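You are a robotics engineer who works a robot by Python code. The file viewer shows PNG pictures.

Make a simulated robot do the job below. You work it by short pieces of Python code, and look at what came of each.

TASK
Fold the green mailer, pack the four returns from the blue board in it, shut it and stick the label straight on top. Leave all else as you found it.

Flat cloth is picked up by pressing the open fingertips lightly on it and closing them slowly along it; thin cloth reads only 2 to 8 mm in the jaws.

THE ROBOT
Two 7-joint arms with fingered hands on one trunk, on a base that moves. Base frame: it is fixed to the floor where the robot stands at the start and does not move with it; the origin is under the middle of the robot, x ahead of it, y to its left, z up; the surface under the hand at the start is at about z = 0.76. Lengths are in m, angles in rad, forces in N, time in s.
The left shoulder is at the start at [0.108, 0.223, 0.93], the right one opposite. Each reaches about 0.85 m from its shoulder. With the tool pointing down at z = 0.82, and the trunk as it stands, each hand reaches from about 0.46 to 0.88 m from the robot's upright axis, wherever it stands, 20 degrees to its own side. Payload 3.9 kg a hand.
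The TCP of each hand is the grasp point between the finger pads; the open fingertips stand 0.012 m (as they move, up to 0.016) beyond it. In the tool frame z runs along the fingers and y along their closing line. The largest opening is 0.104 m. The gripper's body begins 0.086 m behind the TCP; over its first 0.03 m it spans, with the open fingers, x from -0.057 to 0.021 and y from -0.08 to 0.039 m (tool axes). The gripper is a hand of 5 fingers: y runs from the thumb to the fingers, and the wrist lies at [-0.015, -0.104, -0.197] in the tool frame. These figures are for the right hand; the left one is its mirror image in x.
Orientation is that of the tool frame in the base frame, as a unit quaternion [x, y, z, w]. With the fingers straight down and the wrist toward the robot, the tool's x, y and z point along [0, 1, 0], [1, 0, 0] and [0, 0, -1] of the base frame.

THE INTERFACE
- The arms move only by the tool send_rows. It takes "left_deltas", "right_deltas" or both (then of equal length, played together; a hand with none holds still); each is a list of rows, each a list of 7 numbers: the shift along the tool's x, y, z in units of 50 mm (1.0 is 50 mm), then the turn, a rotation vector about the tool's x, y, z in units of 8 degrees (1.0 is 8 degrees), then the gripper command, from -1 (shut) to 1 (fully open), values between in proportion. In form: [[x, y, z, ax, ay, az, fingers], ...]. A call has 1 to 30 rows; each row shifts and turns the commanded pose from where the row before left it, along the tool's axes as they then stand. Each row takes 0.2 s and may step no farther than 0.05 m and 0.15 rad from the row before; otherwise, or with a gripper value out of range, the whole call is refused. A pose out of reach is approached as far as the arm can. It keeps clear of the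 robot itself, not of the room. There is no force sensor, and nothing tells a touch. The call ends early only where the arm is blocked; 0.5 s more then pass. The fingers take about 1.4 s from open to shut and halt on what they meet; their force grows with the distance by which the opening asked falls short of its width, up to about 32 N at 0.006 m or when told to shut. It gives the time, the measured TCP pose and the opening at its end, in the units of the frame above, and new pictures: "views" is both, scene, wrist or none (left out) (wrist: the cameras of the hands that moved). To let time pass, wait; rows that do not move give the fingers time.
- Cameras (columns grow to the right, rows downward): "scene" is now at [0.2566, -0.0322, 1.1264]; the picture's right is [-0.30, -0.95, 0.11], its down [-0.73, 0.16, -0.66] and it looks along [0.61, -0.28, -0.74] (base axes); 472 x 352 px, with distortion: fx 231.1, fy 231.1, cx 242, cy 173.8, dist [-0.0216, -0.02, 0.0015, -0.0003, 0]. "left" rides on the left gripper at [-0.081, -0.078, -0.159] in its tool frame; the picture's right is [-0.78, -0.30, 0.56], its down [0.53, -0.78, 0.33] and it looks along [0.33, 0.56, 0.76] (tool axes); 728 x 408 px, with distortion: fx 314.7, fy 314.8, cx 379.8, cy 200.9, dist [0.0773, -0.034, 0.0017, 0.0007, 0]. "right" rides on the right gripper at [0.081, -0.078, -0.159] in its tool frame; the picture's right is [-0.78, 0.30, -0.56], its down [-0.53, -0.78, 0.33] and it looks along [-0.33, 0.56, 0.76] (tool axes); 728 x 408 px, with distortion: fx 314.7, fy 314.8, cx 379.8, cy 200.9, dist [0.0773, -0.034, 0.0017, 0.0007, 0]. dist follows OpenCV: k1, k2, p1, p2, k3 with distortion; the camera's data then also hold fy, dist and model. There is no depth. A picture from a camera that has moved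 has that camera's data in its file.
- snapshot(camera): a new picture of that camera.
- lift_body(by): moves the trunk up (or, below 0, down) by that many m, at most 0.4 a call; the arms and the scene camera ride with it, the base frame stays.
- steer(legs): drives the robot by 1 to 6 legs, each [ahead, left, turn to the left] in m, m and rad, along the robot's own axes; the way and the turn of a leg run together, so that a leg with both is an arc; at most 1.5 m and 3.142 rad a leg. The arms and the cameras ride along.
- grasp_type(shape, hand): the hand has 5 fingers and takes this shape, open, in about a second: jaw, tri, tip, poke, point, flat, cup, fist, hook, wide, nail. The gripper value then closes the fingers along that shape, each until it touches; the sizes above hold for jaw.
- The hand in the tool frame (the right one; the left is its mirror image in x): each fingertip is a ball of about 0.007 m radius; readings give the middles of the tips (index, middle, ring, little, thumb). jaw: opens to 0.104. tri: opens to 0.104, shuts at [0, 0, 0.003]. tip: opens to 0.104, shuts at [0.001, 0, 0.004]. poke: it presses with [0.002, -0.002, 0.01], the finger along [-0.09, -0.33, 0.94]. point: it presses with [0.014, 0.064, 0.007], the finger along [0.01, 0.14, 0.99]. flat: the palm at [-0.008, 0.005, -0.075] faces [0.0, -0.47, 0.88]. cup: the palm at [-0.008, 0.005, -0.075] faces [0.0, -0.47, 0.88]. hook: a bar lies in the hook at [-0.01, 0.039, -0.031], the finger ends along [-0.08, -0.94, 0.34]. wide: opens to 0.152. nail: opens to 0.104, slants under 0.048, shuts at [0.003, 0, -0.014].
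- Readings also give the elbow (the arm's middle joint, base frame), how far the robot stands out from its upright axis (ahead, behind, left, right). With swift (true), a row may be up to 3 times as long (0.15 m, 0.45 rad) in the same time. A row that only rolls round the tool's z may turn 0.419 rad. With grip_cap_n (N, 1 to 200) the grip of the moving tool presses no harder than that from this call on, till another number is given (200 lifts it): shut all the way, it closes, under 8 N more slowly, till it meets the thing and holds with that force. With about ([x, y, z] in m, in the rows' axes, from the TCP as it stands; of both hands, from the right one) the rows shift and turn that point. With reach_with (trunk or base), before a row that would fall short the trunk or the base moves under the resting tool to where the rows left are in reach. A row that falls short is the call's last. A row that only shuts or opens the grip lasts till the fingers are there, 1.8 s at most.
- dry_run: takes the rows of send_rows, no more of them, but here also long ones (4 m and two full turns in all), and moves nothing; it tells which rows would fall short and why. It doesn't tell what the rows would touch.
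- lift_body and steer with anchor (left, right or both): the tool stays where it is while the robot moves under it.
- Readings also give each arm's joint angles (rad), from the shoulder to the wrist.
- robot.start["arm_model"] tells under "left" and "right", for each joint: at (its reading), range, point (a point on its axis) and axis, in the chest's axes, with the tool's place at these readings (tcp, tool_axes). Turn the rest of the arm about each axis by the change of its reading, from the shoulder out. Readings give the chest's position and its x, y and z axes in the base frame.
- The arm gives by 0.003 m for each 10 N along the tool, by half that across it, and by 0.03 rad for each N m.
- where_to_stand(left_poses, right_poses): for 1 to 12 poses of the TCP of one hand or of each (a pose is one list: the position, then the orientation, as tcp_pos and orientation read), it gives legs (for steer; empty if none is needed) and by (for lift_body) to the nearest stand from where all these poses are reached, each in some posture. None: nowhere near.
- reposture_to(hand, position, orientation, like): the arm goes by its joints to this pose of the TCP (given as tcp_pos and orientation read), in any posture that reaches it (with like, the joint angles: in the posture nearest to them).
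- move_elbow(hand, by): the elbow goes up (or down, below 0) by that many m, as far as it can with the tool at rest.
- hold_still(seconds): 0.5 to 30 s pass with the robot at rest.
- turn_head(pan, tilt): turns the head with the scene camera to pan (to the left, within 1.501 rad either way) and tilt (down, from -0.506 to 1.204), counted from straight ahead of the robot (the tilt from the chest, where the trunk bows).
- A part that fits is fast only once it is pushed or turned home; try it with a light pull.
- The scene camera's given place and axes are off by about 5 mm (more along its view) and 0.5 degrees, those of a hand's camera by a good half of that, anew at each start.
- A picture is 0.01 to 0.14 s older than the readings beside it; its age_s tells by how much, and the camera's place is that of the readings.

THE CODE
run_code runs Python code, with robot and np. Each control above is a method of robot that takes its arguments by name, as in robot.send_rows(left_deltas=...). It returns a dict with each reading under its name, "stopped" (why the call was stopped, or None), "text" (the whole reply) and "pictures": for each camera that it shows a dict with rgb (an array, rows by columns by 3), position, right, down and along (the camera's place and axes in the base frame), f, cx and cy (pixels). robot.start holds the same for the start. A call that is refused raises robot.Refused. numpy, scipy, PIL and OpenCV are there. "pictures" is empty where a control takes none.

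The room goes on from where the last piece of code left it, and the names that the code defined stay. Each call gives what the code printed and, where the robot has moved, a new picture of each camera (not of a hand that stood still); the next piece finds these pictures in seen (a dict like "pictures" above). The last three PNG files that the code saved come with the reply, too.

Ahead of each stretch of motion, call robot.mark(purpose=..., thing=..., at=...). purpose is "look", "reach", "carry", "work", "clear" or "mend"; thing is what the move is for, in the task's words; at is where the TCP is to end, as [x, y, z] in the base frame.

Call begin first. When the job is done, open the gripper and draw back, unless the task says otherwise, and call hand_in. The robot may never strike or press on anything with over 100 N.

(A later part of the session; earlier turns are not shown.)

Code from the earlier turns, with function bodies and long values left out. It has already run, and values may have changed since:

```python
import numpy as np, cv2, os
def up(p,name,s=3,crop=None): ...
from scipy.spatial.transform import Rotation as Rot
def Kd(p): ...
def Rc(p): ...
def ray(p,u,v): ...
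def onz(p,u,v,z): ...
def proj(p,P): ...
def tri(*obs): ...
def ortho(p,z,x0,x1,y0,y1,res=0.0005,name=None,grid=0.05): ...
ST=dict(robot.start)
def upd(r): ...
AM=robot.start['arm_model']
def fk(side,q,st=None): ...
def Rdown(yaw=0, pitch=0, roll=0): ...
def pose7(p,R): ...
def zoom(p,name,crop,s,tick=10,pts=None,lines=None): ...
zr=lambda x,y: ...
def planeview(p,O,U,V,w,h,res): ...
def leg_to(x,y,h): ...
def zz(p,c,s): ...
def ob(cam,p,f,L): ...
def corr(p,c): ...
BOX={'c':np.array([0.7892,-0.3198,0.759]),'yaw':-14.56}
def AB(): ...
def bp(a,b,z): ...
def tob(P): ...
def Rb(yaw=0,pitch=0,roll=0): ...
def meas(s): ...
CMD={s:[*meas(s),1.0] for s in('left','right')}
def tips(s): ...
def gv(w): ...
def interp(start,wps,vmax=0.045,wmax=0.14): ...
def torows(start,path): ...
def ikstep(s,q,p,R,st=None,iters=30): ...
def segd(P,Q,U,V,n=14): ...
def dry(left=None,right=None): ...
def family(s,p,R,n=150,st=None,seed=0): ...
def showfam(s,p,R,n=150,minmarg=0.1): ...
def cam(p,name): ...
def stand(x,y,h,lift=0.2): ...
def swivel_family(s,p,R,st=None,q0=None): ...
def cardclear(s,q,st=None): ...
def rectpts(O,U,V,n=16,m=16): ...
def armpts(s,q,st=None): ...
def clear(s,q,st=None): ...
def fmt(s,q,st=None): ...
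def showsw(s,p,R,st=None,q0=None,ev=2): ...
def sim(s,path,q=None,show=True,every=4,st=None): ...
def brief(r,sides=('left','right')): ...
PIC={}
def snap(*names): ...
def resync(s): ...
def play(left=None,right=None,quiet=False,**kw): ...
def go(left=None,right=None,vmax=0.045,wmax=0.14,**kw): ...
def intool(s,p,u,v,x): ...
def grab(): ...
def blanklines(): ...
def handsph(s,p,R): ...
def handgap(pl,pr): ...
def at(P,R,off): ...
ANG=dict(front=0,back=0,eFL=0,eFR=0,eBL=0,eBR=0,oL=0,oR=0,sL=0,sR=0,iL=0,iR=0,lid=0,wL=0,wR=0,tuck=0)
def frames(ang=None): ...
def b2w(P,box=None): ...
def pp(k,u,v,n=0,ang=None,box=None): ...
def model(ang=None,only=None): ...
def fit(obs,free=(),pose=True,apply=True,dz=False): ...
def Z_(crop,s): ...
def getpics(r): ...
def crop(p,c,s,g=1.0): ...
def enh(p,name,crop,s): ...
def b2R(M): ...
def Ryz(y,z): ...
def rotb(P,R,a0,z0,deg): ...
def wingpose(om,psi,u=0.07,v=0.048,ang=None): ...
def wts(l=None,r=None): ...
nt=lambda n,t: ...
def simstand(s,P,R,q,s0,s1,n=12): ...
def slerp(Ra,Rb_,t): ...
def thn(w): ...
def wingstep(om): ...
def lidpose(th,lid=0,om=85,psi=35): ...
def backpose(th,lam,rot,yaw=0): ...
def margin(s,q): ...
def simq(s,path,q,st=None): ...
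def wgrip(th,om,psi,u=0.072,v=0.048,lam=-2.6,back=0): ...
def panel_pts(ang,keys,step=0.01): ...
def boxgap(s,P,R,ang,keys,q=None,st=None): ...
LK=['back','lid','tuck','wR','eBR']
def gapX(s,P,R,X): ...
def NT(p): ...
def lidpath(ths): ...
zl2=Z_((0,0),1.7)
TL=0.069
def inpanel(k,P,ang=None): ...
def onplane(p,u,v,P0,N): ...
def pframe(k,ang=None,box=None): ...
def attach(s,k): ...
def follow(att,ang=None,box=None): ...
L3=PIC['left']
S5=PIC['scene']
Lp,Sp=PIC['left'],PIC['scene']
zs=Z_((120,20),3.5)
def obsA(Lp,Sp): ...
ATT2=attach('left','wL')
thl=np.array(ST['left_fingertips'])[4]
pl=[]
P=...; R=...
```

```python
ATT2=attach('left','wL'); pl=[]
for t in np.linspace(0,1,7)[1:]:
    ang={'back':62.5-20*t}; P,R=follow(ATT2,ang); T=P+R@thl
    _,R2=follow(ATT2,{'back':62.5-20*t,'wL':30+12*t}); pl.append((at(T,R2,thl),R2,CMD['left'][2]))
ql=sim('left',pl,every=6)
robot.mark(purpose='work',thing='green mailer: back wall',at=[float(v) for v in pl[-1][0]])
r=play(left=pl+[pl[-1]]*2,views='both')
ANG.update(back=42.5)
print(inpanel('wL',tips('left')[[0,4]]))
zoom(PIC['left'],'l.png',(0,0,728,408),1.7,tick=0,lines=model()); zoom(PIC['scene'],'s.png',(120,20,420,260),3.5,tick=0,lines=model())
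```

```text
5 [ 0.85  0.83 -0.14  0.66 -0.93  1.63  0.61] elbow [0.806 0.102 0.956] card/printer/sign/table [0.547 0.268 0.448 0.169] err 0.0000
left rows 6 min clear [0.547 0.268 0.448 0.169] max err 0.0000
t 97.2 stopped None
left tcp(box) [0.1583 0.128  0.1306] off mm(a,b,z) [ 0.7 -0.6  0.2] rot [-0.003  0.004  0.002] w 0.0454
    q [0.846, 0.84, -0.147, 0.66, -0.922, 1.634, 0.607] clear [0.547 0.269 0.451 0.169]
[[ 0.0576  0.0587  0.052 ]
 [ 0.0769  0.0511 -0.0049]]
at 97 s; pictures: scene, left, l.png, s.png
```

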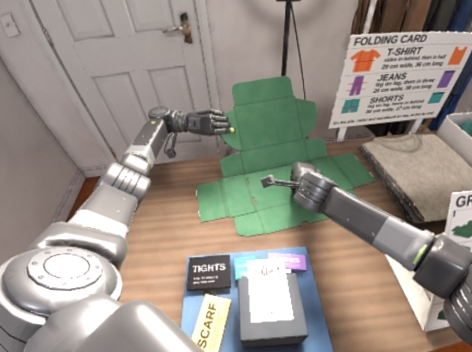

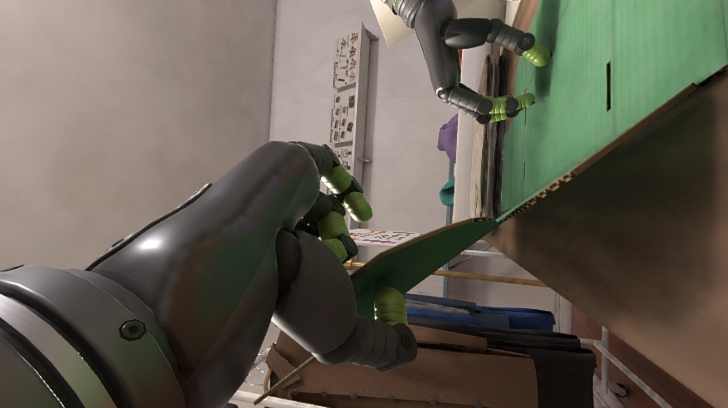

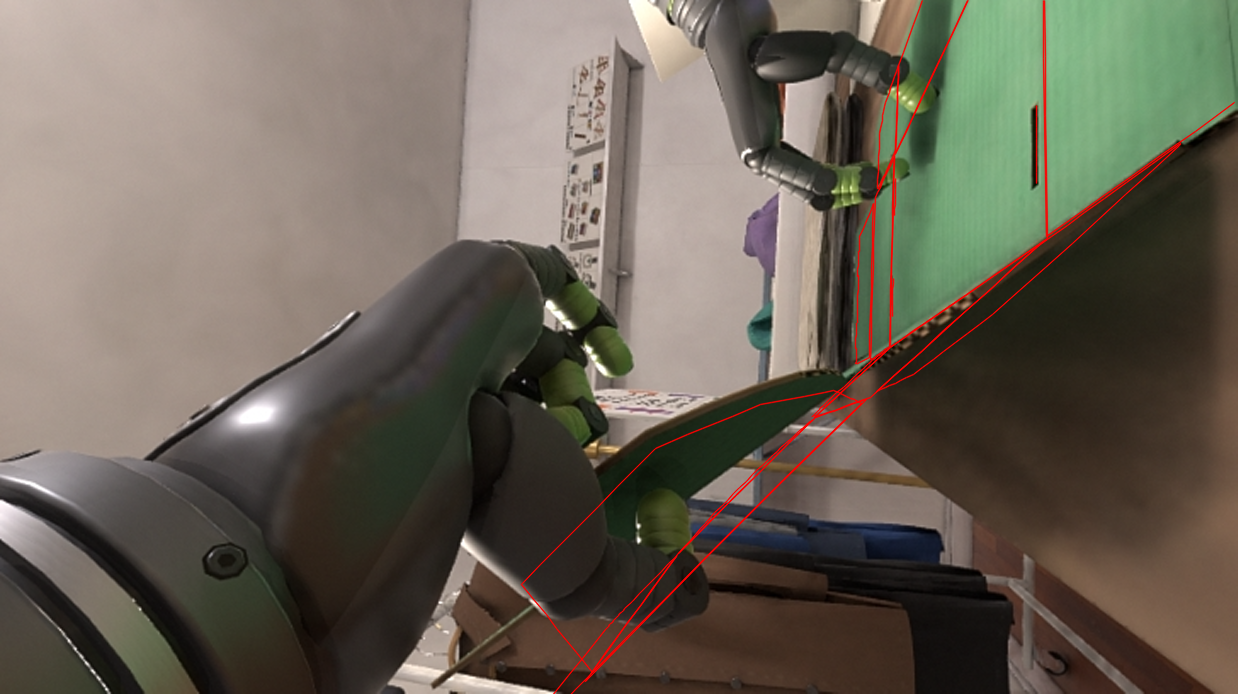

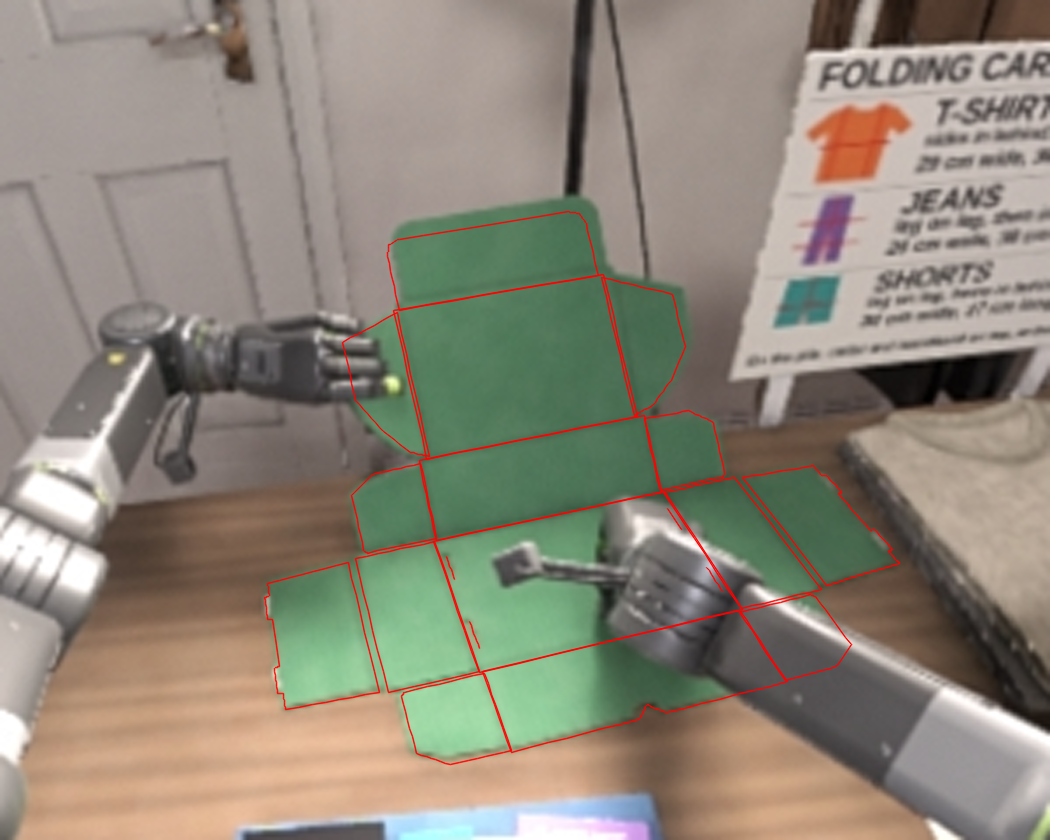

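```python
Lp,Sp=PIC['left'],PIC['scene']; ANG.update(back=48,wL=25)
obs=[(Sp,'lid',-0.103,0.1485,*zs(607,270)),(Sp,'lid',0.103,0.1485,*zs(400,303)),
     (Sp,'tuck',(-0.1,TL),(0.1,TL),*zs(430,217),'l'),(Sp,'tuck',(-0.1,TL),(0.1,TL),*zs(560,198),'l'),(Lp,'lid',0.1083,0.0,*zl2(843,374)),
     (Lp,'wL',0.061,0.07,*zl2(652,425)),(Lp,'tuck',0.088,0.07,*zl2(433,685)),(Lp,'eBL',0.004,0.071,*zl2(1178,140))]
fit(obs,free=('back','lid','wL'),pose=False)
print(inpanel('wL',tips('left')[[0,4]]))
snap('left'); zoom(PIC['left'],'l.png',(240,180,580,408),3.6,tick=0,lines=model(),pts=tips('left')[[0,4]]); zoom(PIC['left'],'l2.png',(330,230,450,350),8,tick=0)
```

```text
box [ 0.7808 -0.3229  0.761 ] yaw -13.26 moved [-0. -0.  0.] {'back': np.float64(51.2), 'lid': np.float64(-2.2), 'wL': np.float64(16.0)} res [ 0.7 -1.6  0.6 -0.8  0.6  0.2  0.1 -0.1 -0.8  0.5 -2.5  1.2  1.6 -0.1]
[[ 0.0668  0.0387  0.045 ]
 [ 0.0787  0.0446 -0.0142]]
at 97 s; pictures: l.png, l2.png
```

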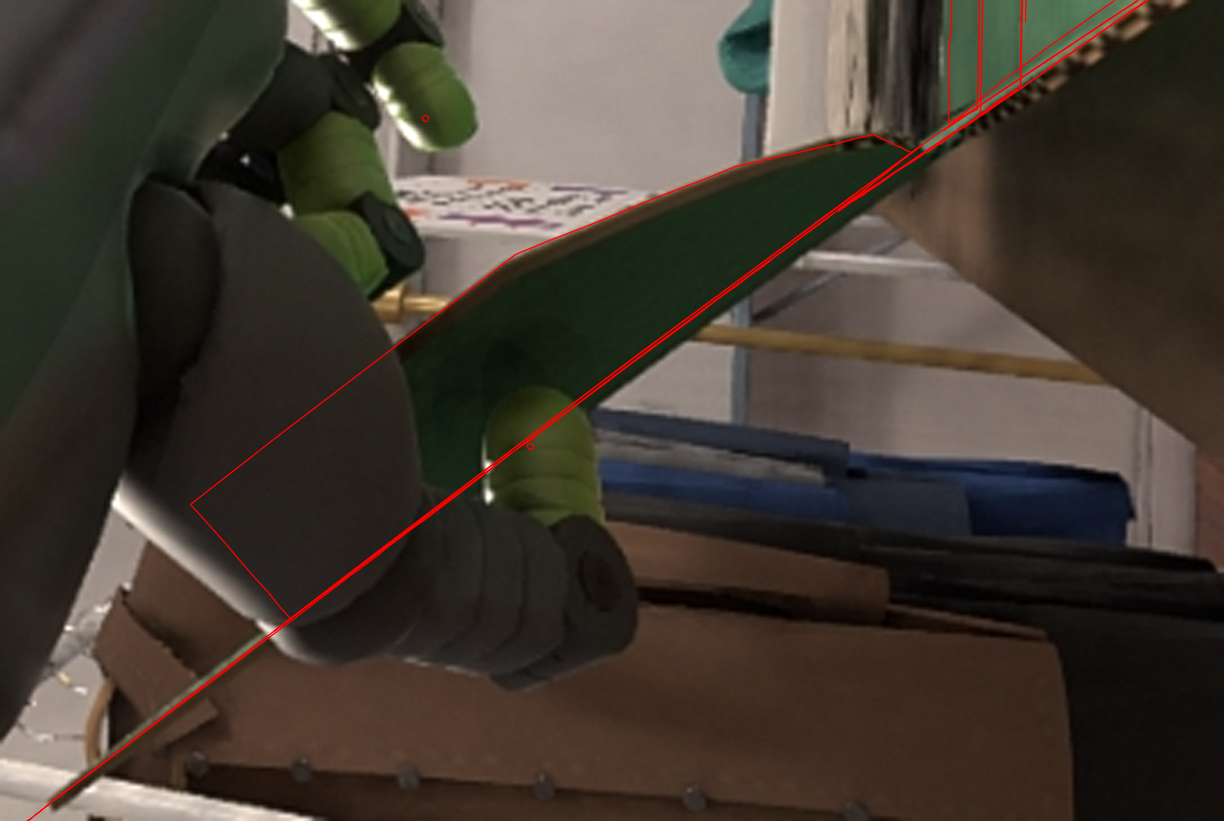

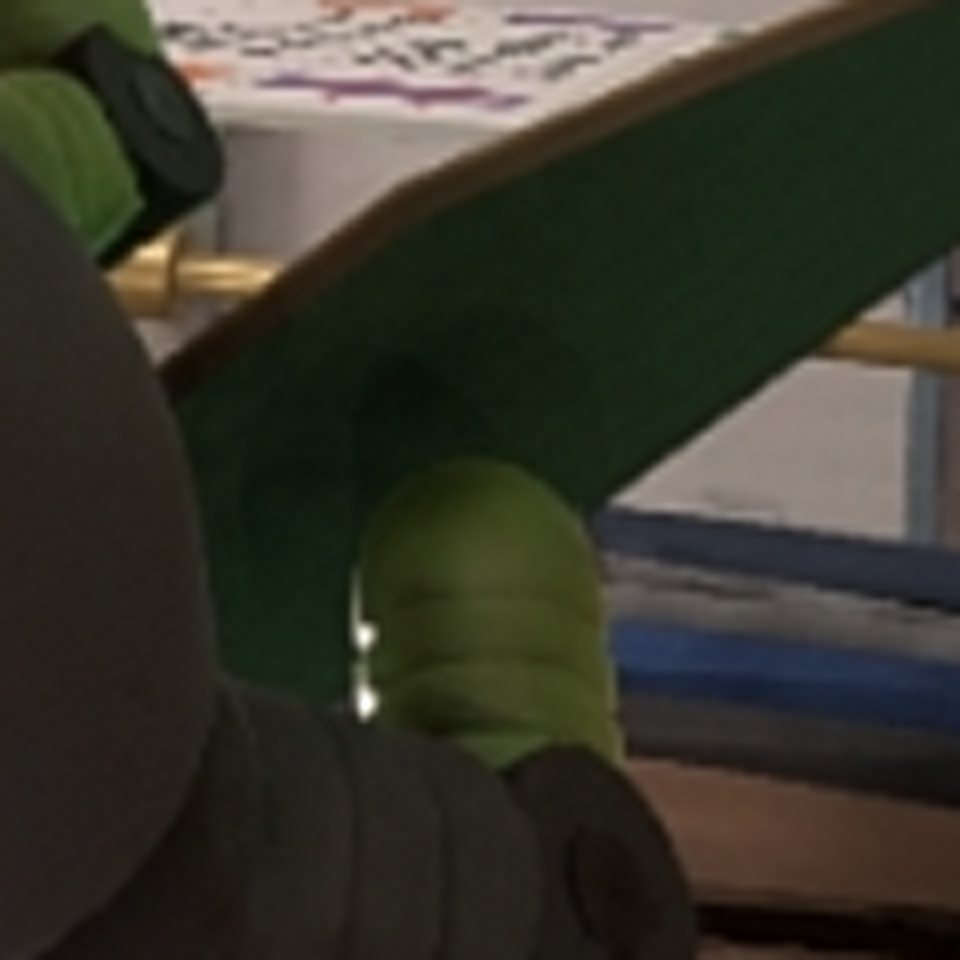

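```python
def boxat(n,t,yaw): x,y=nt(n,t); return {'c':np.array([x,y,0.761]),'yaw':yaw}
class usebox:
    def __init__(s,b): s.b=b
    def __enter__(s): s.o=dict(BOX); BOX.update(s.b)
    def __exit__(s,*a): BOX.update(s.o)
print(NT(BOX['c']))
O,U,V,N=frames()['wL']; zt=meas('left')[1][:,2]; print('psi now',np.degrees(np.arcsin(zt@(b2R(np.eye(3))@U))))
B1=boxat(0.848,0.24,-12)
def wpath(rows,box0,box1=None,u=0.088,v=0.049):
    out=[]
    for th,om,ps,f in rows:
        b={'c':box0['c']+f*((box1 or box0)['c']-box0['c']),'yaw':box0['yaw']+f*((box1 or box0)['yaw']-box0['yaw'])}
        with usebox(b): out.append((*wgrip(th,om,ps,u=u,v=v,lam=0),-1.))
    return out
def lin(a,b,n): return [tuple(np.array(a,float)+(np.array(b,float)-a)*i/n) for i in range(1,n+1)]
B0=dict(BOX)
for ps2,ps3 in((-15,-15),(-15,-30),(-25,-40),(0,-15)):
    print('---',ps2,ps3); q=np.array(ST['left_joint angles'])
    segs=[[(55,36,-8,0)],lin((55,36,-8,0),(118,10,ps2,0),10),lin((118,10,ps2,0),(118,10,ps2,1),8),lin((118,10,ps2,1),(168,-22,ps3,1),9),lin((168,-22,ps3,1),(92,8,ps2,1),12)]
    for sg in segs:
        q,txt=simq('left',wpath(sg,B0,B1),q); print(txt,np.round(fk('left',q)[2][3],2))
```

```text
[ 0.844 -0.043]
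psi now -10.373259081231806
--- -15 -15
marg 0.88 err 0.000 jump 0.53 clear [0.55 0.29 0.45 0.17] q [ 0.47  0.95  0.01  1.19 -0.87  1.12  0.89] [0.79 0.18 0.93]
marg 0.65 err 0.000 jump 0.08 clear [0.5  0.26 0.45 0.16] q [-0.03  0.98  0.29  1.87 -1.15  1.16  0.23] [0.76 0.27 0.93]
marg 0.17 err 0.000 jump 0.15 clear [0.53 0.27 0.51 0.17] q [-0.55  0.86  1.12  1.49 -0.96  1.83 -0.16] [0.69 0.36 0.94]
marg 0.16 err 0.000 jump 0.11 clear [0.55 0.3  0.74 0.13] q [-0.71  0.51  1.11  2.12 -1.71  1.61 -0.79] [0.58 0.39 0.91]
marg 0.00 err 0.000 jump 0.23 clear [0.55 0.3  0.74 0.14] q [-0.33  1.32  0.51  0.83 -0.52  2.01 -0.09] [0.79 0.3  1.03]
--- -15 -30
marg 0.88 err 0.000 jump 0.53 clear [0.55 0.29 0.45 0.17] q [ 0.47  0.95  0.01  1.19 -0.87  1.12  0.89] [0.79 0.18 0.93]
marg 0.65 err 0.000 jump 0.08 clear [0.5  0.26 0.45 0.16] q [-0.03  0.98  0.29  1.87 -1.15  1.16  0.23] [0.76 0.27 0.93]
marg 0.17 err 0.000 jump 0.15 clear [0.53 0.27 0.51 0.17] q [-0.55  0.86  1.12  1.49 -0.96  1.83 -0.16] [0.69 0.36 0.94]
marg 0.18 err 0.000 jump 0.16 clear [0.55 0.3  0.74 0.12] q [-0.76  0.42  1.08  2.28 -1.91  1.46 -0.56] [0.55 0.4  0.91]
marg 0.01 err 0.000 jump 0.25 clear [0.55 0.3  0.73 0.14] q [-0.35  1.33  0.51  0.83 -0.5   2.   -0.1 ] [0.79 0.3  1.04]
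--- -25 -40
marg 0.88 err 0.000 jump 0.53 clear [0.55 0.29 0.45 0.17] q [ 0.47  0.95  0.01  1.19 -0.87  1.12  0.89] [0.79 0.18 0.93]
marg 0.58 err 0.000 jump 0.08 clear [0.49 0.26 0.45 0.17] q [-0.03  1.11  0.23  1.93 -1.23  1.08  0.46] [0.78 0.27 0.96]
marg 0.22 err 0.000 jump 0.20 clear [0.52 0.27 0.51 0.18] q [-0.59  0.86  1.17  1.6  -1.06  1.79  0.  ] [0.69 0.36 0.94]
marg 0.14 err 0.000 jump 0.18 clear [0.55 0.29 0.73 0.12] q [-0.77  0.37  1.03  2.38 -2.09  1.38 -0.37] [0.53 0.4  0.91]
marg 0.04 err 0.000 jump 0.21 clear [0.55 0.3  0.72 0.14] q [-0.42  1.34  0.64  0.91 -0.64  1.97  0.03] [0.79 0.3  1.04]
--- 0 -15
marg 0.88 err 0.000 jump 0.53 clear [0.55 0.29 0.45 0.17] q [ 0.47  0.95  0.01  1.19 -0.87  1.12  0.89] [0.79 0.18 0.93]
marg 0.70 err 0.000 jump 0.10 clear [0.51 0.26 0.45 0.13] q [ 0.03  0.83  0.32  1.74 -1.04  1.31 -0.09] [0.73 0.25 0.89]
marg 0.06 err 0.000 jump 0.11 clear [0.54 0.27 0.52 0.13] q [-0.45  0.87  1.02  1.32 -0.84  1.94 -0.39] [0.7  0.34 0.93]
marg 0.06 err 0.000 jump 0.13 clear [0.55 0.3  0.74 0.13] q [-0.7   0.51  1.11  2.12 -1.71  1.61 -0.79] [0.58 0.39 0.91]
marg 0.00 err 0.013 jump 0.47 clear [0.55 0.3  0.74 0.14] q [-0.37  1.36  0.25  0.76 -0.15  2.   -0.37] [0.8  0.3  1.04]
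at 97 s; pictures: none, as the robot has not moved
```

```python
print(np.array(ST['left_fingertips'])); print(inpanel('wL',tips('left')))
print(np.round(b2R(np.array(frames()['wL'][1:]).T).T@meas('left')[1],3))
```

```text
[[-0.0006  0.0299 -0.014 ]
 [ 0.0076 -0.0041 -0.0466]
 [ 0.0248 -0.0072 -0.0553]
 [ 0.0375 -0.0078 -0.0618]
 [-0.0011 -0.0307 -0.0147]]
[[ 0.0668  0.0387  0.045 ]
 [ 0.0874  0.0717  0.0172]
 [ 0.1062  0.077   0.0183]
 [ 0.1197  0.0809  0.0208]
 [ 0.0787  0.0446 -0.0142]]
[[ 0.963 -0.201 -0.18 ]
 [-0.2   -0.084 -0.976]
 [ 0.181  0.976 -0.121]]
at 97 s; pictures: none, as the robot has not moved
```

```python
def rota(P,R,b0,z0,deg):
    """rotate about the a-parallel axis through (b0,z0); positive lifts the +b side"""
    A,B=AB(); M=Rot.from_rotvec(A*np.radians(deg)).as_matrix(); O=bp(0,b0,z0); return O+M@(P-O),M@R
THR=np.array([0,-0.06,0.002])
def best(s,P,R,st,q0=None):
    out=[]
    for qq in ([q0] if q0 is not None else [])+([[0.4,0.75,0.12,1.13,-1.05,0.72,1.1],[0.8,0.3,-1.0,1.4,0.5,-0.8,0.4]] if s=='left' else [[1.3,-0.1,-1.6,1.16,-2.6,0.88,-1.85],[0.8,0.3,-1.0,1.4,0.5,-0.8,0.4]]):
        f=swivel_family(s,P,R,st,qq)
        if f:
            sc=[min(margin(s,q),(clear(s,q,st)[0]-0.06)*5,(clear(s,q,st)[1]-0.04)*5,(clear(s,q,st)[3]-0.04)*5) for q in f]; i=int(np.argmax(sc)); out.append((sc[i],f[i]))
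    return out
with usebox(B1):
    L1=rota(*wgrip(92,12,-15,u=0.088,v=0.049,lam=0),-0.119,0,17); L0=wgrip(92,12,-15,u=0.088,v=0.049,lam=0)
    for h in(-50,-35,-20):
        st=stand(0.30,0.065,np.radians(h),0.15); print('== heading',h)
        for nm,K in(('L0',L0),('L1',L1)):
            for sc,q in best('left',*K,st)[:1]: print(nm,'%.2f'%sc,fmt('left',q,st))
        for yaw in(0,20,40):
            R=Rb(yaw,38); P=at(bp(-0.135,0.04,0.02),R,THR)
            for sc,q in best('right',P,R,st): print('R1 yaw',yaw,'%.2f'%sc,fmt('right',q,st))
```

```text
== heading -50
L0 0.20 [ 1.82  1.37 -2.22  0.88  0.02  1.81 -0.33] elbow [0.798 0.316 1.102] card/printer/sign/table [0.581 0.32  0.738 0.212]
L1 0.37 [ 2.2   1.36 -2.17  1.13 -0.36  1.64  0.18] elbow [0.796 0.317 1.135] card/printer/sign/table [0.581 0.32  0.661 0.307]
R1 yaw 0 0.06 [ 1.03 -0.35 -1.71  1.45 -0.34 -1.19  1.44] elbow [ 0.411 -0.211  0.917] card/printer/sign/table [0.164 0.07  0.585 0.121]
R1 yaw 20 0.15 [ 1.22 -0.25 -1.8   1.49 -0.21 -0.81  1.5 ] elbow [ 0.414 -0.261  0.958] card/printer/sign/table [0.122 0.073 0.551 0.121]
R1 yaw 40 0.11 [ 0.98 -0.17 -1.47  1.42 -2.73  0.39 -2.7 ] elbow [ 0.374 -0.249  0.896] card/printer/sign/table [0.118 0.061 0.545 0.121]
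R1 yaw 40 0.18 [ 1.29 -0.19 -1.8   1.42 -0.13 -0.34  1.39] elbow [ 0.409 -0.283  0.975] card/printer/sign/table [0.103 0.077 0.527 0.121]
== heading -35
L0 0.10 [ 1.58  0.9  -1.88  0.55 -0.04  1.9  -0.25] elbow [0.785 0.299 1.072] card/printer/sign/table [0.626 0.348 0.738 0.212]
L1 0.33 [ 1.97  0.87 -2.14  0.84 -0.14  1.68  0.06] elbow [0.784 0.292 1.156] card/printer/sign/table [0.626 0.348 0.661 0.307]
R1 yaw 0 0.22 [ 1.29 -0.17 -1.86  1.61 -0.18 -1.43  1.72] elbow [ 0.492 -0.25   0.973] card/printer/sign/table [0.156 0.085 0.498 0.121]
R1 yaw 20 0.19 [ 1.46 -0.08 -1.99  1.68 -0.19 -1.05  1.84] elbow [ 0.494 -0.288  1.022] card/printer/sign/table [0.121 0.077 0.474 0.121]
R1 yaw 40 0.18 [ 1.58 -0.03 -2.08  1.64 -0.41 -0.63  2.06] elbow [ 0.491 -0.308  1.058] card/printer/sign/table [0.108 0.077 0.465 0.121]
== heading -20
R1 yaw 0 0.32 [ 1.6  -0.07 -2.13  1.79  0.11 -1.64  2.13] elbow [ 0.585 -0.233  1.065] card/printer/sign/table [0.202 0.104 0.443 0.121]
R1 yaw 20 0.19 [ 1.54  0.14 -2.07  1.87 -0.17 -1.26  1.96] elbow [ 0.561 -0.295  1.047] card/printer/sign/table [0.147 0.077 0.417 0.121]
R1 yaw 40 0.18 [ 1.5   0.3  -2.    1.84 -0.37 -0.78  1.88] elbow [ 0.534 -0.339  1.036] card/printer/sign/table [0.101 0.077 0.412 0.121]
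at 97 s; pictures: none, as the robot has not moved
```

```python
def fam(s,P,R,st,tag):
    for sc,q in best(s,P,R,st): print(tag,'%.2f'%sc,fmt(s,q,st))
with usebox(B1):
    for h,lift in((-12,0.15),(-12,0.22)):
        st=stand(0.30,0.065,np.radians(h),lift); print('== heading',h,lift)
        for roll in(0,-30):
            K=(bp(0.078,0.06,0.268),Rb(0,0,roll)); fam('right',*K,st,'tuck roll %d'%roll); fam('right',*rota(*K,-0.119,0,14),st,'   lifted')
        for yaw in(90,60): fam('right',bp(0.014,-0.07,0.012),Rb(yaw,0,0),st,'pin yaw %d'%yaw)
        R=Rb(-15,38); fam('left',at(bp(-0.135,0.08,0.02),R,THR),R,st,'L under front')
        R=Rb(-15,10); fam('left',at(bp(-0.016,0.08,0.022),R,[0,-0.03,0]),R,st,'L front 170')
        R=Rb(-90,35); fam('left',at(bp(-0.02,0.25,-0.01),R,THR),R,st,'L under flap')
        R=Rb(-90,0); fam('left',bp(0,0.115,0.04),R,st,'L wall')
```

```text
== heading -12 0.15
tuck roll 0 0.32 [ 1.91 -0.08 -1.54  0.8  -1.93  1.32 -2.22] elbow [ 0.619 -0.182  1.176] card/printer/sign/table [0.256 0.286 0.466 0.345]
   lifted 0.65 [ 1.99  0.25 -1.61  1.09 -1.69  1.15 -2.16] elbow [ 0.588 -0.286  1.199] card/printer/sign/table [0.217 0.291 0.402 0.345]
   lifted 0.65 [ 1.93  0.25 -1.5   1.09  1.36 -1.21  0.97] elbow [ 0.593 -0.287  1.183] card/printer/sign/table [0.211 0.29  0.398 0.345]
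   lifted 0.35 [ 2.   -0.06 -1.63  0.79 -1.94  1.47 -2.4 ] elbow [ 0.612 -0.189  1.204] card/printer/sign/table [0.259 0.29  0.468 0.345]
pin yaw 90 0.39 [ 1.3   0.28 -1.13  0.84  1.67 -1.27 -1.2 ] elbow [ 0.575 -0.296  0.989] card/printer/sign/table [0.149 0.193 0.326 0.118]
pin yaw 60 0.39 [ 1.71  0.42 -2.07  1.22  2.14 -0.52 -0.57] elbow [ 0.575 -0.34   1.101] card/printer/sign/table [0.144 0.269 0.338 0.118]
L under front 0.37 [ 1.15  0.74 -1.67  2.14 -0.38 -1.19  1.64] elbow [0.648 0.43  0.969] card/printer/sign/table [0.562 0.2   0.665 0.121]
L front 170 0.43 [ 1.    0.46 -1.02  1.62  0.42 -1.12  0.74] elbow [0.652 0.351 0.918] card/printer/sign/table [0.598 0.278 0.614 0.126]
L under flap 0.26 [ 1.51  0.56 -2.21  0.67  0.26  1.4   1.03] elbow [0.699 0.375 1.041] card/printer/sign/table [0.676 0.39  0.796 0.093]
L wall 0.53 [ 1.22  0.39 -0.92  1.02 -1.6   1.41  2.  ] elbow [0.69  0.324 0.974] card/printer/sign/table [0.676 0.37  0.654 0.146]
L wall 0.53 [ 1.61  0.47 -1.78  1.02  2.27 -1.04 -1.28] elbow [0.713 0.34  1.073] card/printer/sign/table [0.676 0.371 0.654 0.146]
== heading -12 0.22
tuck roll 0 0.24 [ 1.69 -0.16 -1.64  0.61 -1.92  1.15 -2.28] elbow [ 0.596 -0.151  1.213] card/printer/sign/table [0.303 0.354 0.507 0.374]
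tuck roll 0 0.24 [ 1.65 -0.16 -1.5   0.61  1.09 -1.2   0.84] elbow [ 0.597 -0.152  1.202] card/printer/sign/table [0.3   0.35  0.505 0.374]
   lifted 0.61 [ 1.71  0.21 -1.55  0.98 -1.83  1.07 -2.21] elbow [ 0.574 -0.269  1.22 ] card/printer/sign/table [0.252 0.362 0.42  0.403]
   lifted 0.61 [ 1.73  0.21 -1.59  0.98  1.34 -1.05  0.94] elbow [ 0.574 -0.269  1.226] card/printer/sign/table [0.255 0.363 0.421 0.403]
   lifted 0.29 [ 1.73 -0.11 -1.57  0.65 -2.11  1.37 -2.43] elbow [ 0.594 -0.166  1.226] card/printer/sign/table [0.301 0.358 0.498 0.409]
pin yaw 60 0.39 [ 1.37  0.28 -1.96  0.83  2.27 -0.58 -0.87] elbow [ 0.558 -0.29   1.105] card/printer/sign/table [0.174 0.256 0.352 0.118]
L under front 0.40 [ 1.23  0.58 -2.07  1.86 -0.48 -1.17  2.04] elbow [0.653 0.388 1.073] card/printer/sign/table [0.562 0.2   0.665 0.121]
L under front 0.40 [ 1.27  0.57 -2.12  1.86 -0.47 -1.19  2.08] elbow [0.658 0.383 1.08 ] card/printer/sign/table [0.562 0.2   0.665 0.121]
L front 170 0.43 [ 0.56  0.07 -0.43  1.34  0.15 -1.    0.18] elbow [0.546 0.255 0.91 ] card/printer/sign/table [0.597 0.259 0.614 0.126]
L wall 0.49 [ 1.14  0.2  -0.94  0.52 -1.59  1.32  1.67] elbow [0.663 0.267 1.051] card/printer/sign/table [0.683 0.371 0.654 0.146]
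L wall 0.49 [ 1.18  0.22 -1.14  0.53  1.74 -1.27 -1.47] elbow [0.668 0.272 1.061] card/printer/sign/table [0.687 0.371 0.654 0.146]
at 97 s; pictures: none, as the robot has not moved
```

```python
zoom(L3,'l.png',(100,0,380,200),4.4,tick=0); zoom(S5,'s.png',(175,240,320,352),8,tick=0)
```

```text
at 97 s; pictures: l.png, s.png
```

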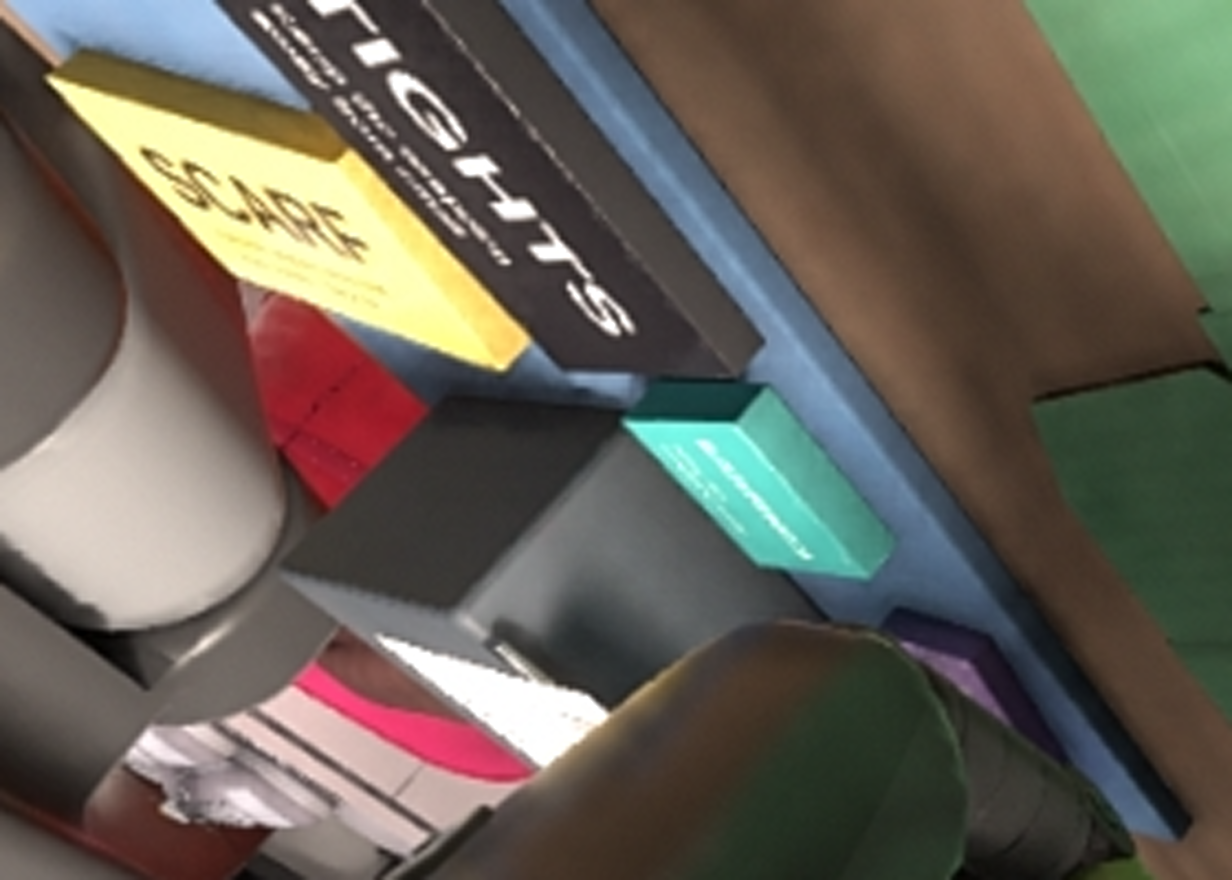

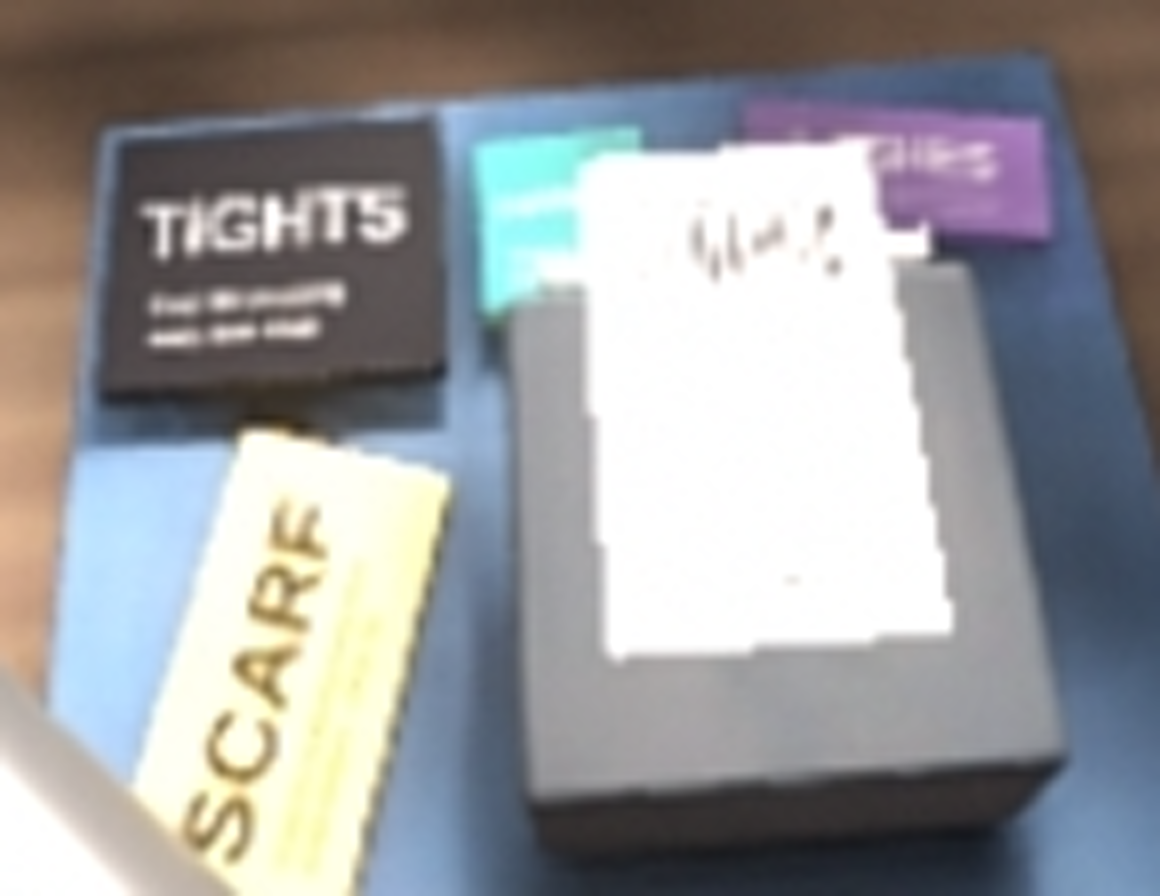

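```python
zL=Z_((100,0),4.4); zS=Z_((175,240),8)
for nm,a,b in(('tights top FR',(735,378),(437,118)),('tights top NR',(565,370),(445,362)),('earr top FL',(735,420),(474,143)),('earr top NL',(625,420),(485,315)),('earr top FR',(870,578),(641,127)),
              ('scarf top FL',(352,150),(243,430)),('scarf top FR',(503,372),(451,478)),('board top FR',(1180,838),(1047,54)),('printer top FL',(452,610),(515,290)),('printer NL',(285,570),(527,800)),('lashes top FL',(975,665),(745,100))):
    X,e=tri((L3,*zL(*a)),(S5,*zS(*b))); print(nm,np.round(X,4),NT(X),np.round(e,4))
for px in((28,440),(8,530)): print(NT(onz(S5,*Z_((120,60),3.5)(*px),0.761)))
for uv in((133,170),(121,215),(108,255)): print(NT(onz(S5,*uv,0.761)))
zoom(S5,'s.png',(80,140,240,300),6,tick=10)
```

```text
tights top FR [ 0.6431 -0.0637  0.7827] [0.627 0.155] [0.001 0.001]
tights top NR [ 0.5773 -0.0351  0.7826] [0.556 0.16 ] [0.0004 0.0004]
earr top FL [ 0.6298 -0.0694  0.7845] [0.617 0.146] [0.0004 0.0004]
earr top NL [ 0.5829 -0.051   0.7845] [0.566 0.147] [0.001 0.001]
earr top FR [ 0.6102 -0.1155  0.7846] [0.614 0.096] [0.0001 0.0001]
scarf top FL [0.588  0.0209 0.7792] [0.547 0.217] [0.0015 0.0015]
scarf top FR [ 0.5491 -0.0235  0.7837] [0.525 0.162] [0.0001 0.0001]
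board top FR [ 0.5758 -0.2422  0.7694] [ 0.624 -0.035] [0.0006 0.0006]
printer top FL [ 0.5641 -0.0527  0.8439] [0.549 0.139] [0.0015 0.0015]
printer NL [ 0.4657 -0.009   0.8435] [0.442 0.148] [0.0009 0.0009]
lashes top FL [ 0.6042 -0.1495  0.7811] [0.619 0.062] [0.0011 0.0011]
[0.929 0.475]
[0.823 0.47 ]
[1.002 0.471]
[0.809 0.469]
[0.683 0.475]
at 97 s; pictures: s.png
```

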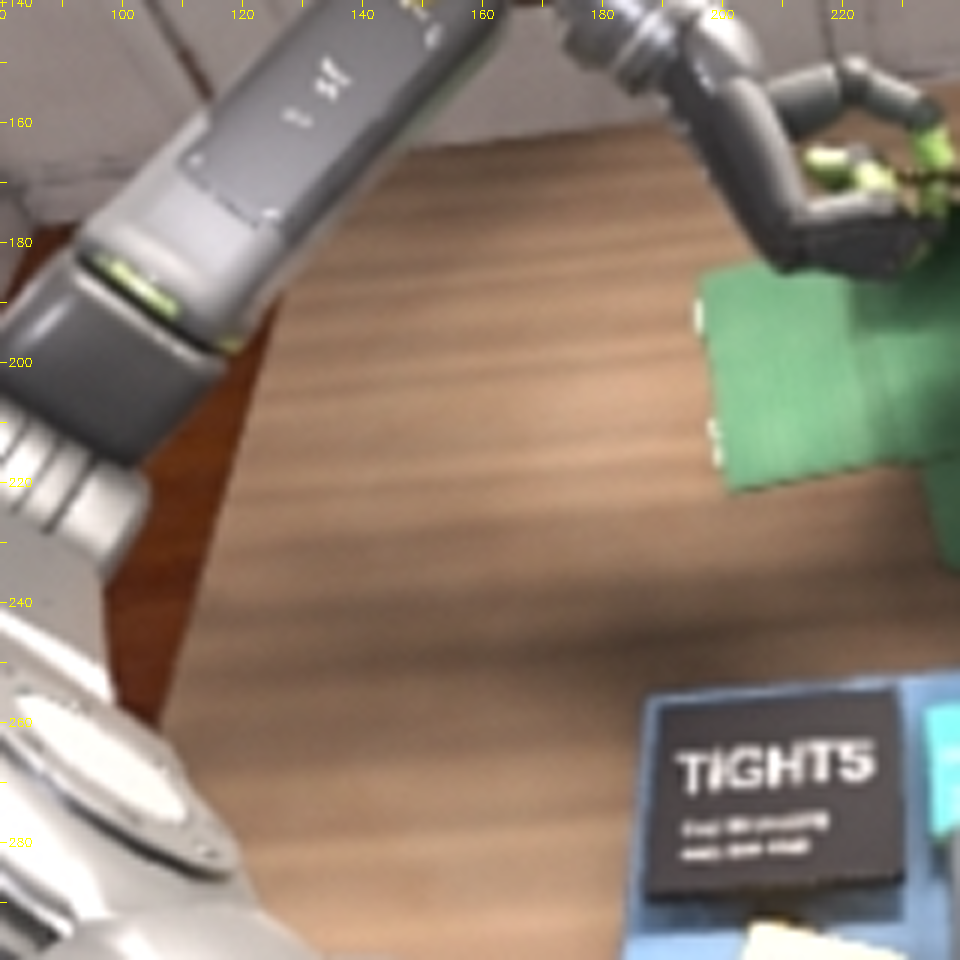

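```python
K=wgrip(52.5,19,-12,u=0.088,v=0.049,lam=-2.2)
path=interp(CMD['left'],[(*K,gv(0.04),2)]); q=sim('left',path)
print(inpanel('wL',[K[0]+K[1]@np.array(v) for v in ST['left_fingertips']]))
robot.mark(purpose='reach',thing='green mailer: lid wing',at=[float(v) for v in K[0]])
r=play(left=path+[(*K,-1.0)],grip_cap_n=15,views='wrist')
print(np.array(ST['left_fingertips'])[[0,4]]); print(inpanel('wL',tips('left')[[0,4]]))
zoom(PIC['left'],'l.png',(0,0,728,408),1.7,tick=0,lines=model())
```

```text
1 [ 1.18  0.77 -0.24  0.13 -0.98  1.84  0.55] elbow [0.816 0.047 1.009] card/printer/sign/table [0.537 0.274 0.46  0.16 ] err 0.0003
left rows 2 min clear [0.537 0.268 0.454 0.16 ] max err 0.0003
[[ 0.0902  0.046   0.0362]
 [ 0.1055  0.078   0.0042]
 [ 0.1242  0.0833  0.0018]
 [ 0.1379  0.0871  0.0017]
 [ 0.0912  0.05   -0.0243]]
t 100.8 stopped None
left tcp(box) [0.1734 0.138  0.1421] off mm(a,b,z) [-1.5  1.5  2.4] rot [-0.003 -0.003 -0.001] w 0.0
    q [1.239, 0.764, -0.232, 0.035, -1.044, 1.871, 0.506] clear [0.535 0.277 0.463 0.161]
[[-0.005   0.0013 -0.0158]
 [-0.0037 -0.0129 -0.0138]]
[[ 0.0877  0.0524  0.0099]
 [ 0.0889  0.0509 -0.0044]]
at 101 s; pictures: scene, left, l.png
```

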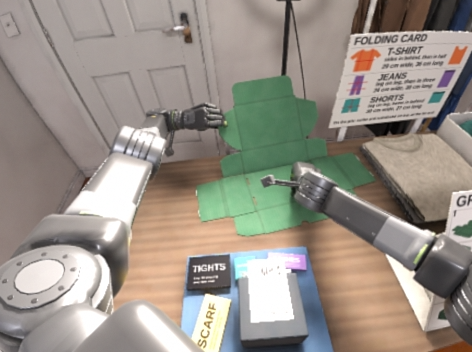

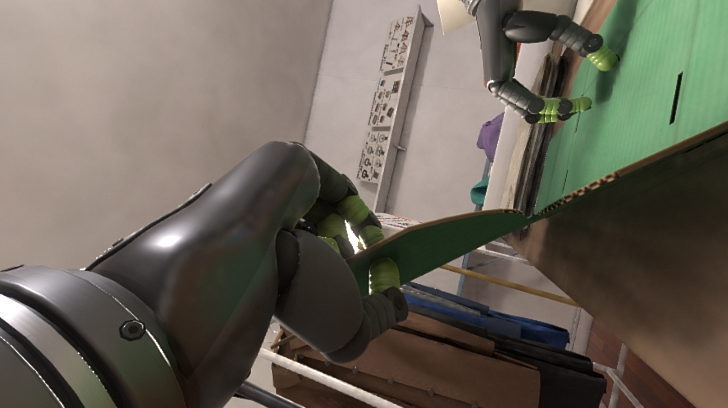

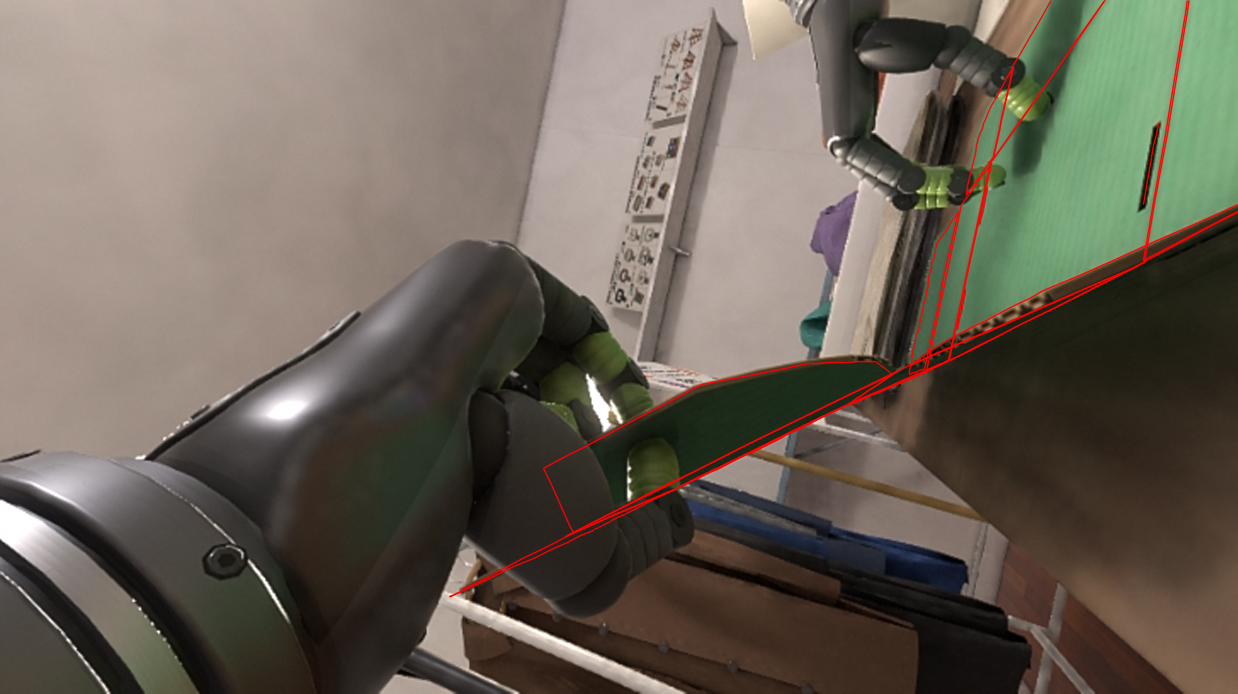

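```python
print(np.round(AM['left']['range'],2).tolist())
PIN=np.array([-0.0044,-0.0058,-0.0148])
pin_now=meas('left')[0]+meas('left')[1]@PIN
for th in(52,52.5,53):
    for om in(16,18,20): print(th,om,inpanel('wL',pin_now,{'back':th,'wL':om,'lid':-2.2}),end=' ')
    print()
UG,VG=0.0885,0.0515
B0=dict(BOX); Bm=boxat(0.852,0.11,-13); B1=boxat(0.832,0.24,-12)
seg1=wpath(lin((52,19,-12,0),(118,12,-22,0),11),B0,u=UG,v=VG)
seg2=wpath(lin((118,12,-22,0),(118,12,-22,1),5),B0,Bm,u=UG,v=VG)
seg3=wpath(lin((118,12,-22,0),(118,12,-22,1),5),Bm,B1,u=UG,v=VG)
seg4=wpath(lin((118,12,-22,0),(168,-22,-25,0),9),B1,u=UG,v=VG)
seg5=wpath(lin((168,-22,-25,0),(100,12,-25,0),11),B1,u=UG,v=VG)
q=np.array(ST['left_joint angles']); q[3]=0.15
for sg in(seg1,seg2,seg3,seg4,seg5): q,txt=simq('left',sg,q); print(txt,np.round(fk('left',q)[2][3],2))
Pr,Rr_,g_=CMD['right']; RUP=(Pr+[0,0,0.022],Rr_,g_)
print('right up',simq('right',[RUP],np.array(ST['right_joint angles']))[1],boxgap('right',*RUP[:2],{'back':118,'lid':0},LK),handgap(seg1[-3:],[CMD['right']]))
with usebox(B1): print([boxgap('right',*RUP[:2],{'back':th,'lid':0},LK) for th in range(118,170,6)])
dry(left=seg1+seg2+seg3+seg4)
```

```text
[[-1.15, 2.97], [-0.4, 2.57], [-2.57, 2.57], [0.03, 2.51], [-2.86, 2.86], [-2.01, 2.01], [-3.0, 3.0]]
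52 16 [[0.0886 0.051  0.0003]] 52 18 [[ 0.0886  0.051  -0.0015]] 52 20 [[ 0.0886  0.0509 -0.0033]] 
52.5 16 [[ 0.0887  0.0506 -0.0011]] 52.5 18 [[ 0.0887  0.0505 -0.0029]] 52.5 20 [[ 0.0887  0.0504 -0.0046]] 
53 16 [[ 0.0888  0.0502 -0.0025]] 53 18 [[ 0.0888  0.0501 -0.0043]] 53 20 [[ 0.0888  0.0499 -0.006 ]] 
marg 0.34 err 0.000 jump 0.54 clear [0.49 0.25 0.46 0.17] q [-0.06  1.    0.31  1.95 -1.27  1.12  0.43] [0.76 0.27 0.93]
marg 0.51 err 0.000 jump 0.14 clear [0.51 0.26 0.51 0.16] q [-0.42  0.87  0.87  1.83 -1.11  1.5   0.17] [0.7  0.34 0.92]
marg 0.20 err 0.000 jump 0.08 clear [0.55 0.3  0.65 0.16] q [-0.58  0.77  1.2   1.66 -1.04  1.8  -0.01] [0.67 0.37 0.93]
marg 0.19 err 0.000 jump 0.13 clear [0.55 0.3  0.75 0.12] q [-0.72  0.37  1.13  2.26 -1.84  1.56 -0.68] [0.54 0.39 0.89]
marg 0.11 err 0.000 jump 0.13 clear [0.55 0.3  0.74 0.14] q [-0.53  1.03  1.07  1.33 -0.89  1.89  0.21] [0.73 0.34 0.97]
right up marg 0.20 err 0.000 jump 0.03 clear [0.09 0.16 0.32 0.13] q [ 1.35 -0.11 -1.6   1.2  -2.66  0.92 -1.86] 0.024 [0.06  0.047 0.036]
[0.096, 0.079, 0.066, 0.058, 0.056, 0.063, 0.075, 0.08, 0.085]
every row is in reach
left fingertips at the last pose, as now bent (base frame): [[0.816, 0.116, 0.809], [0.796, 0.146, 0.829], [0.78, 0.148, 0.835], [0.768, 0.151, 0.84], [0.816, 0.109, 0.822]]
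at 101 s; pictures: scene
```

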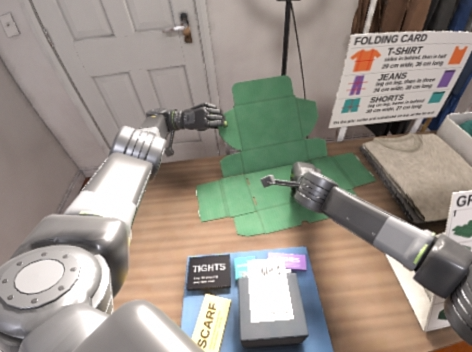

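```python
robot.mark(purpose='carry',thing='green mailer',at=[float(v) for v in seg2[-1][0]])
pl=seg1+[seg1[-1]]+seg2; pr=[tuple(CMD['right'])]*10+interp(CMD['right'],[(*RUP,2)])
r=play(left=pl,right=pr,views='both')
BOX.update(Bm); ANG.update(back=118,lid=0,wL=12)
print(np.array(ST['left_fingertips'])[[0,4]]); print(inpanel('wL',tips('left')[[0,4]]))
zoom(PIC['left'],'l.png',(0,0,728,408),1.7,tick=0,lines=model()); zoom(PIC['scene'],'s.png',(80,80,380,320),3.5,tick=0,lines=model())
```

```text
t 105.8 stopped None
left tcp(box) [0.0133 0.2919 0.1403] off mm(a,b,z) [-0.6  1.3 -2.2] rot [-0.004 -0.002 -0.002] w 0.0
    q [-0.443, 0.866, 0.88, 1.826, -1.091, 1.487, 0.145] clear [0.547 0.302 0.623 0.165]
right tcp(box) [-0.0375 -0.0147  0.0376] off mm(a,b,z) [-2.7 -4.1 -1. ] rot [-0.006  0.008  0.005] w 0.0253
    q [1.353, -0.103, -1.611, 1.21, -2.658, 0.92, -1.866] clear [0.093 0.16  0.322 0.131]
[[-0.0047 -0.0002 -0.015 ]
 [-0.0037 -0.0129 -0.0138]]
[[ 0.0866  0.0534  0.0059]
 [ 0.0871  0.0519 -0.0068]]
at 106 s; pictures: scene, right, left, l.png, s.png
```

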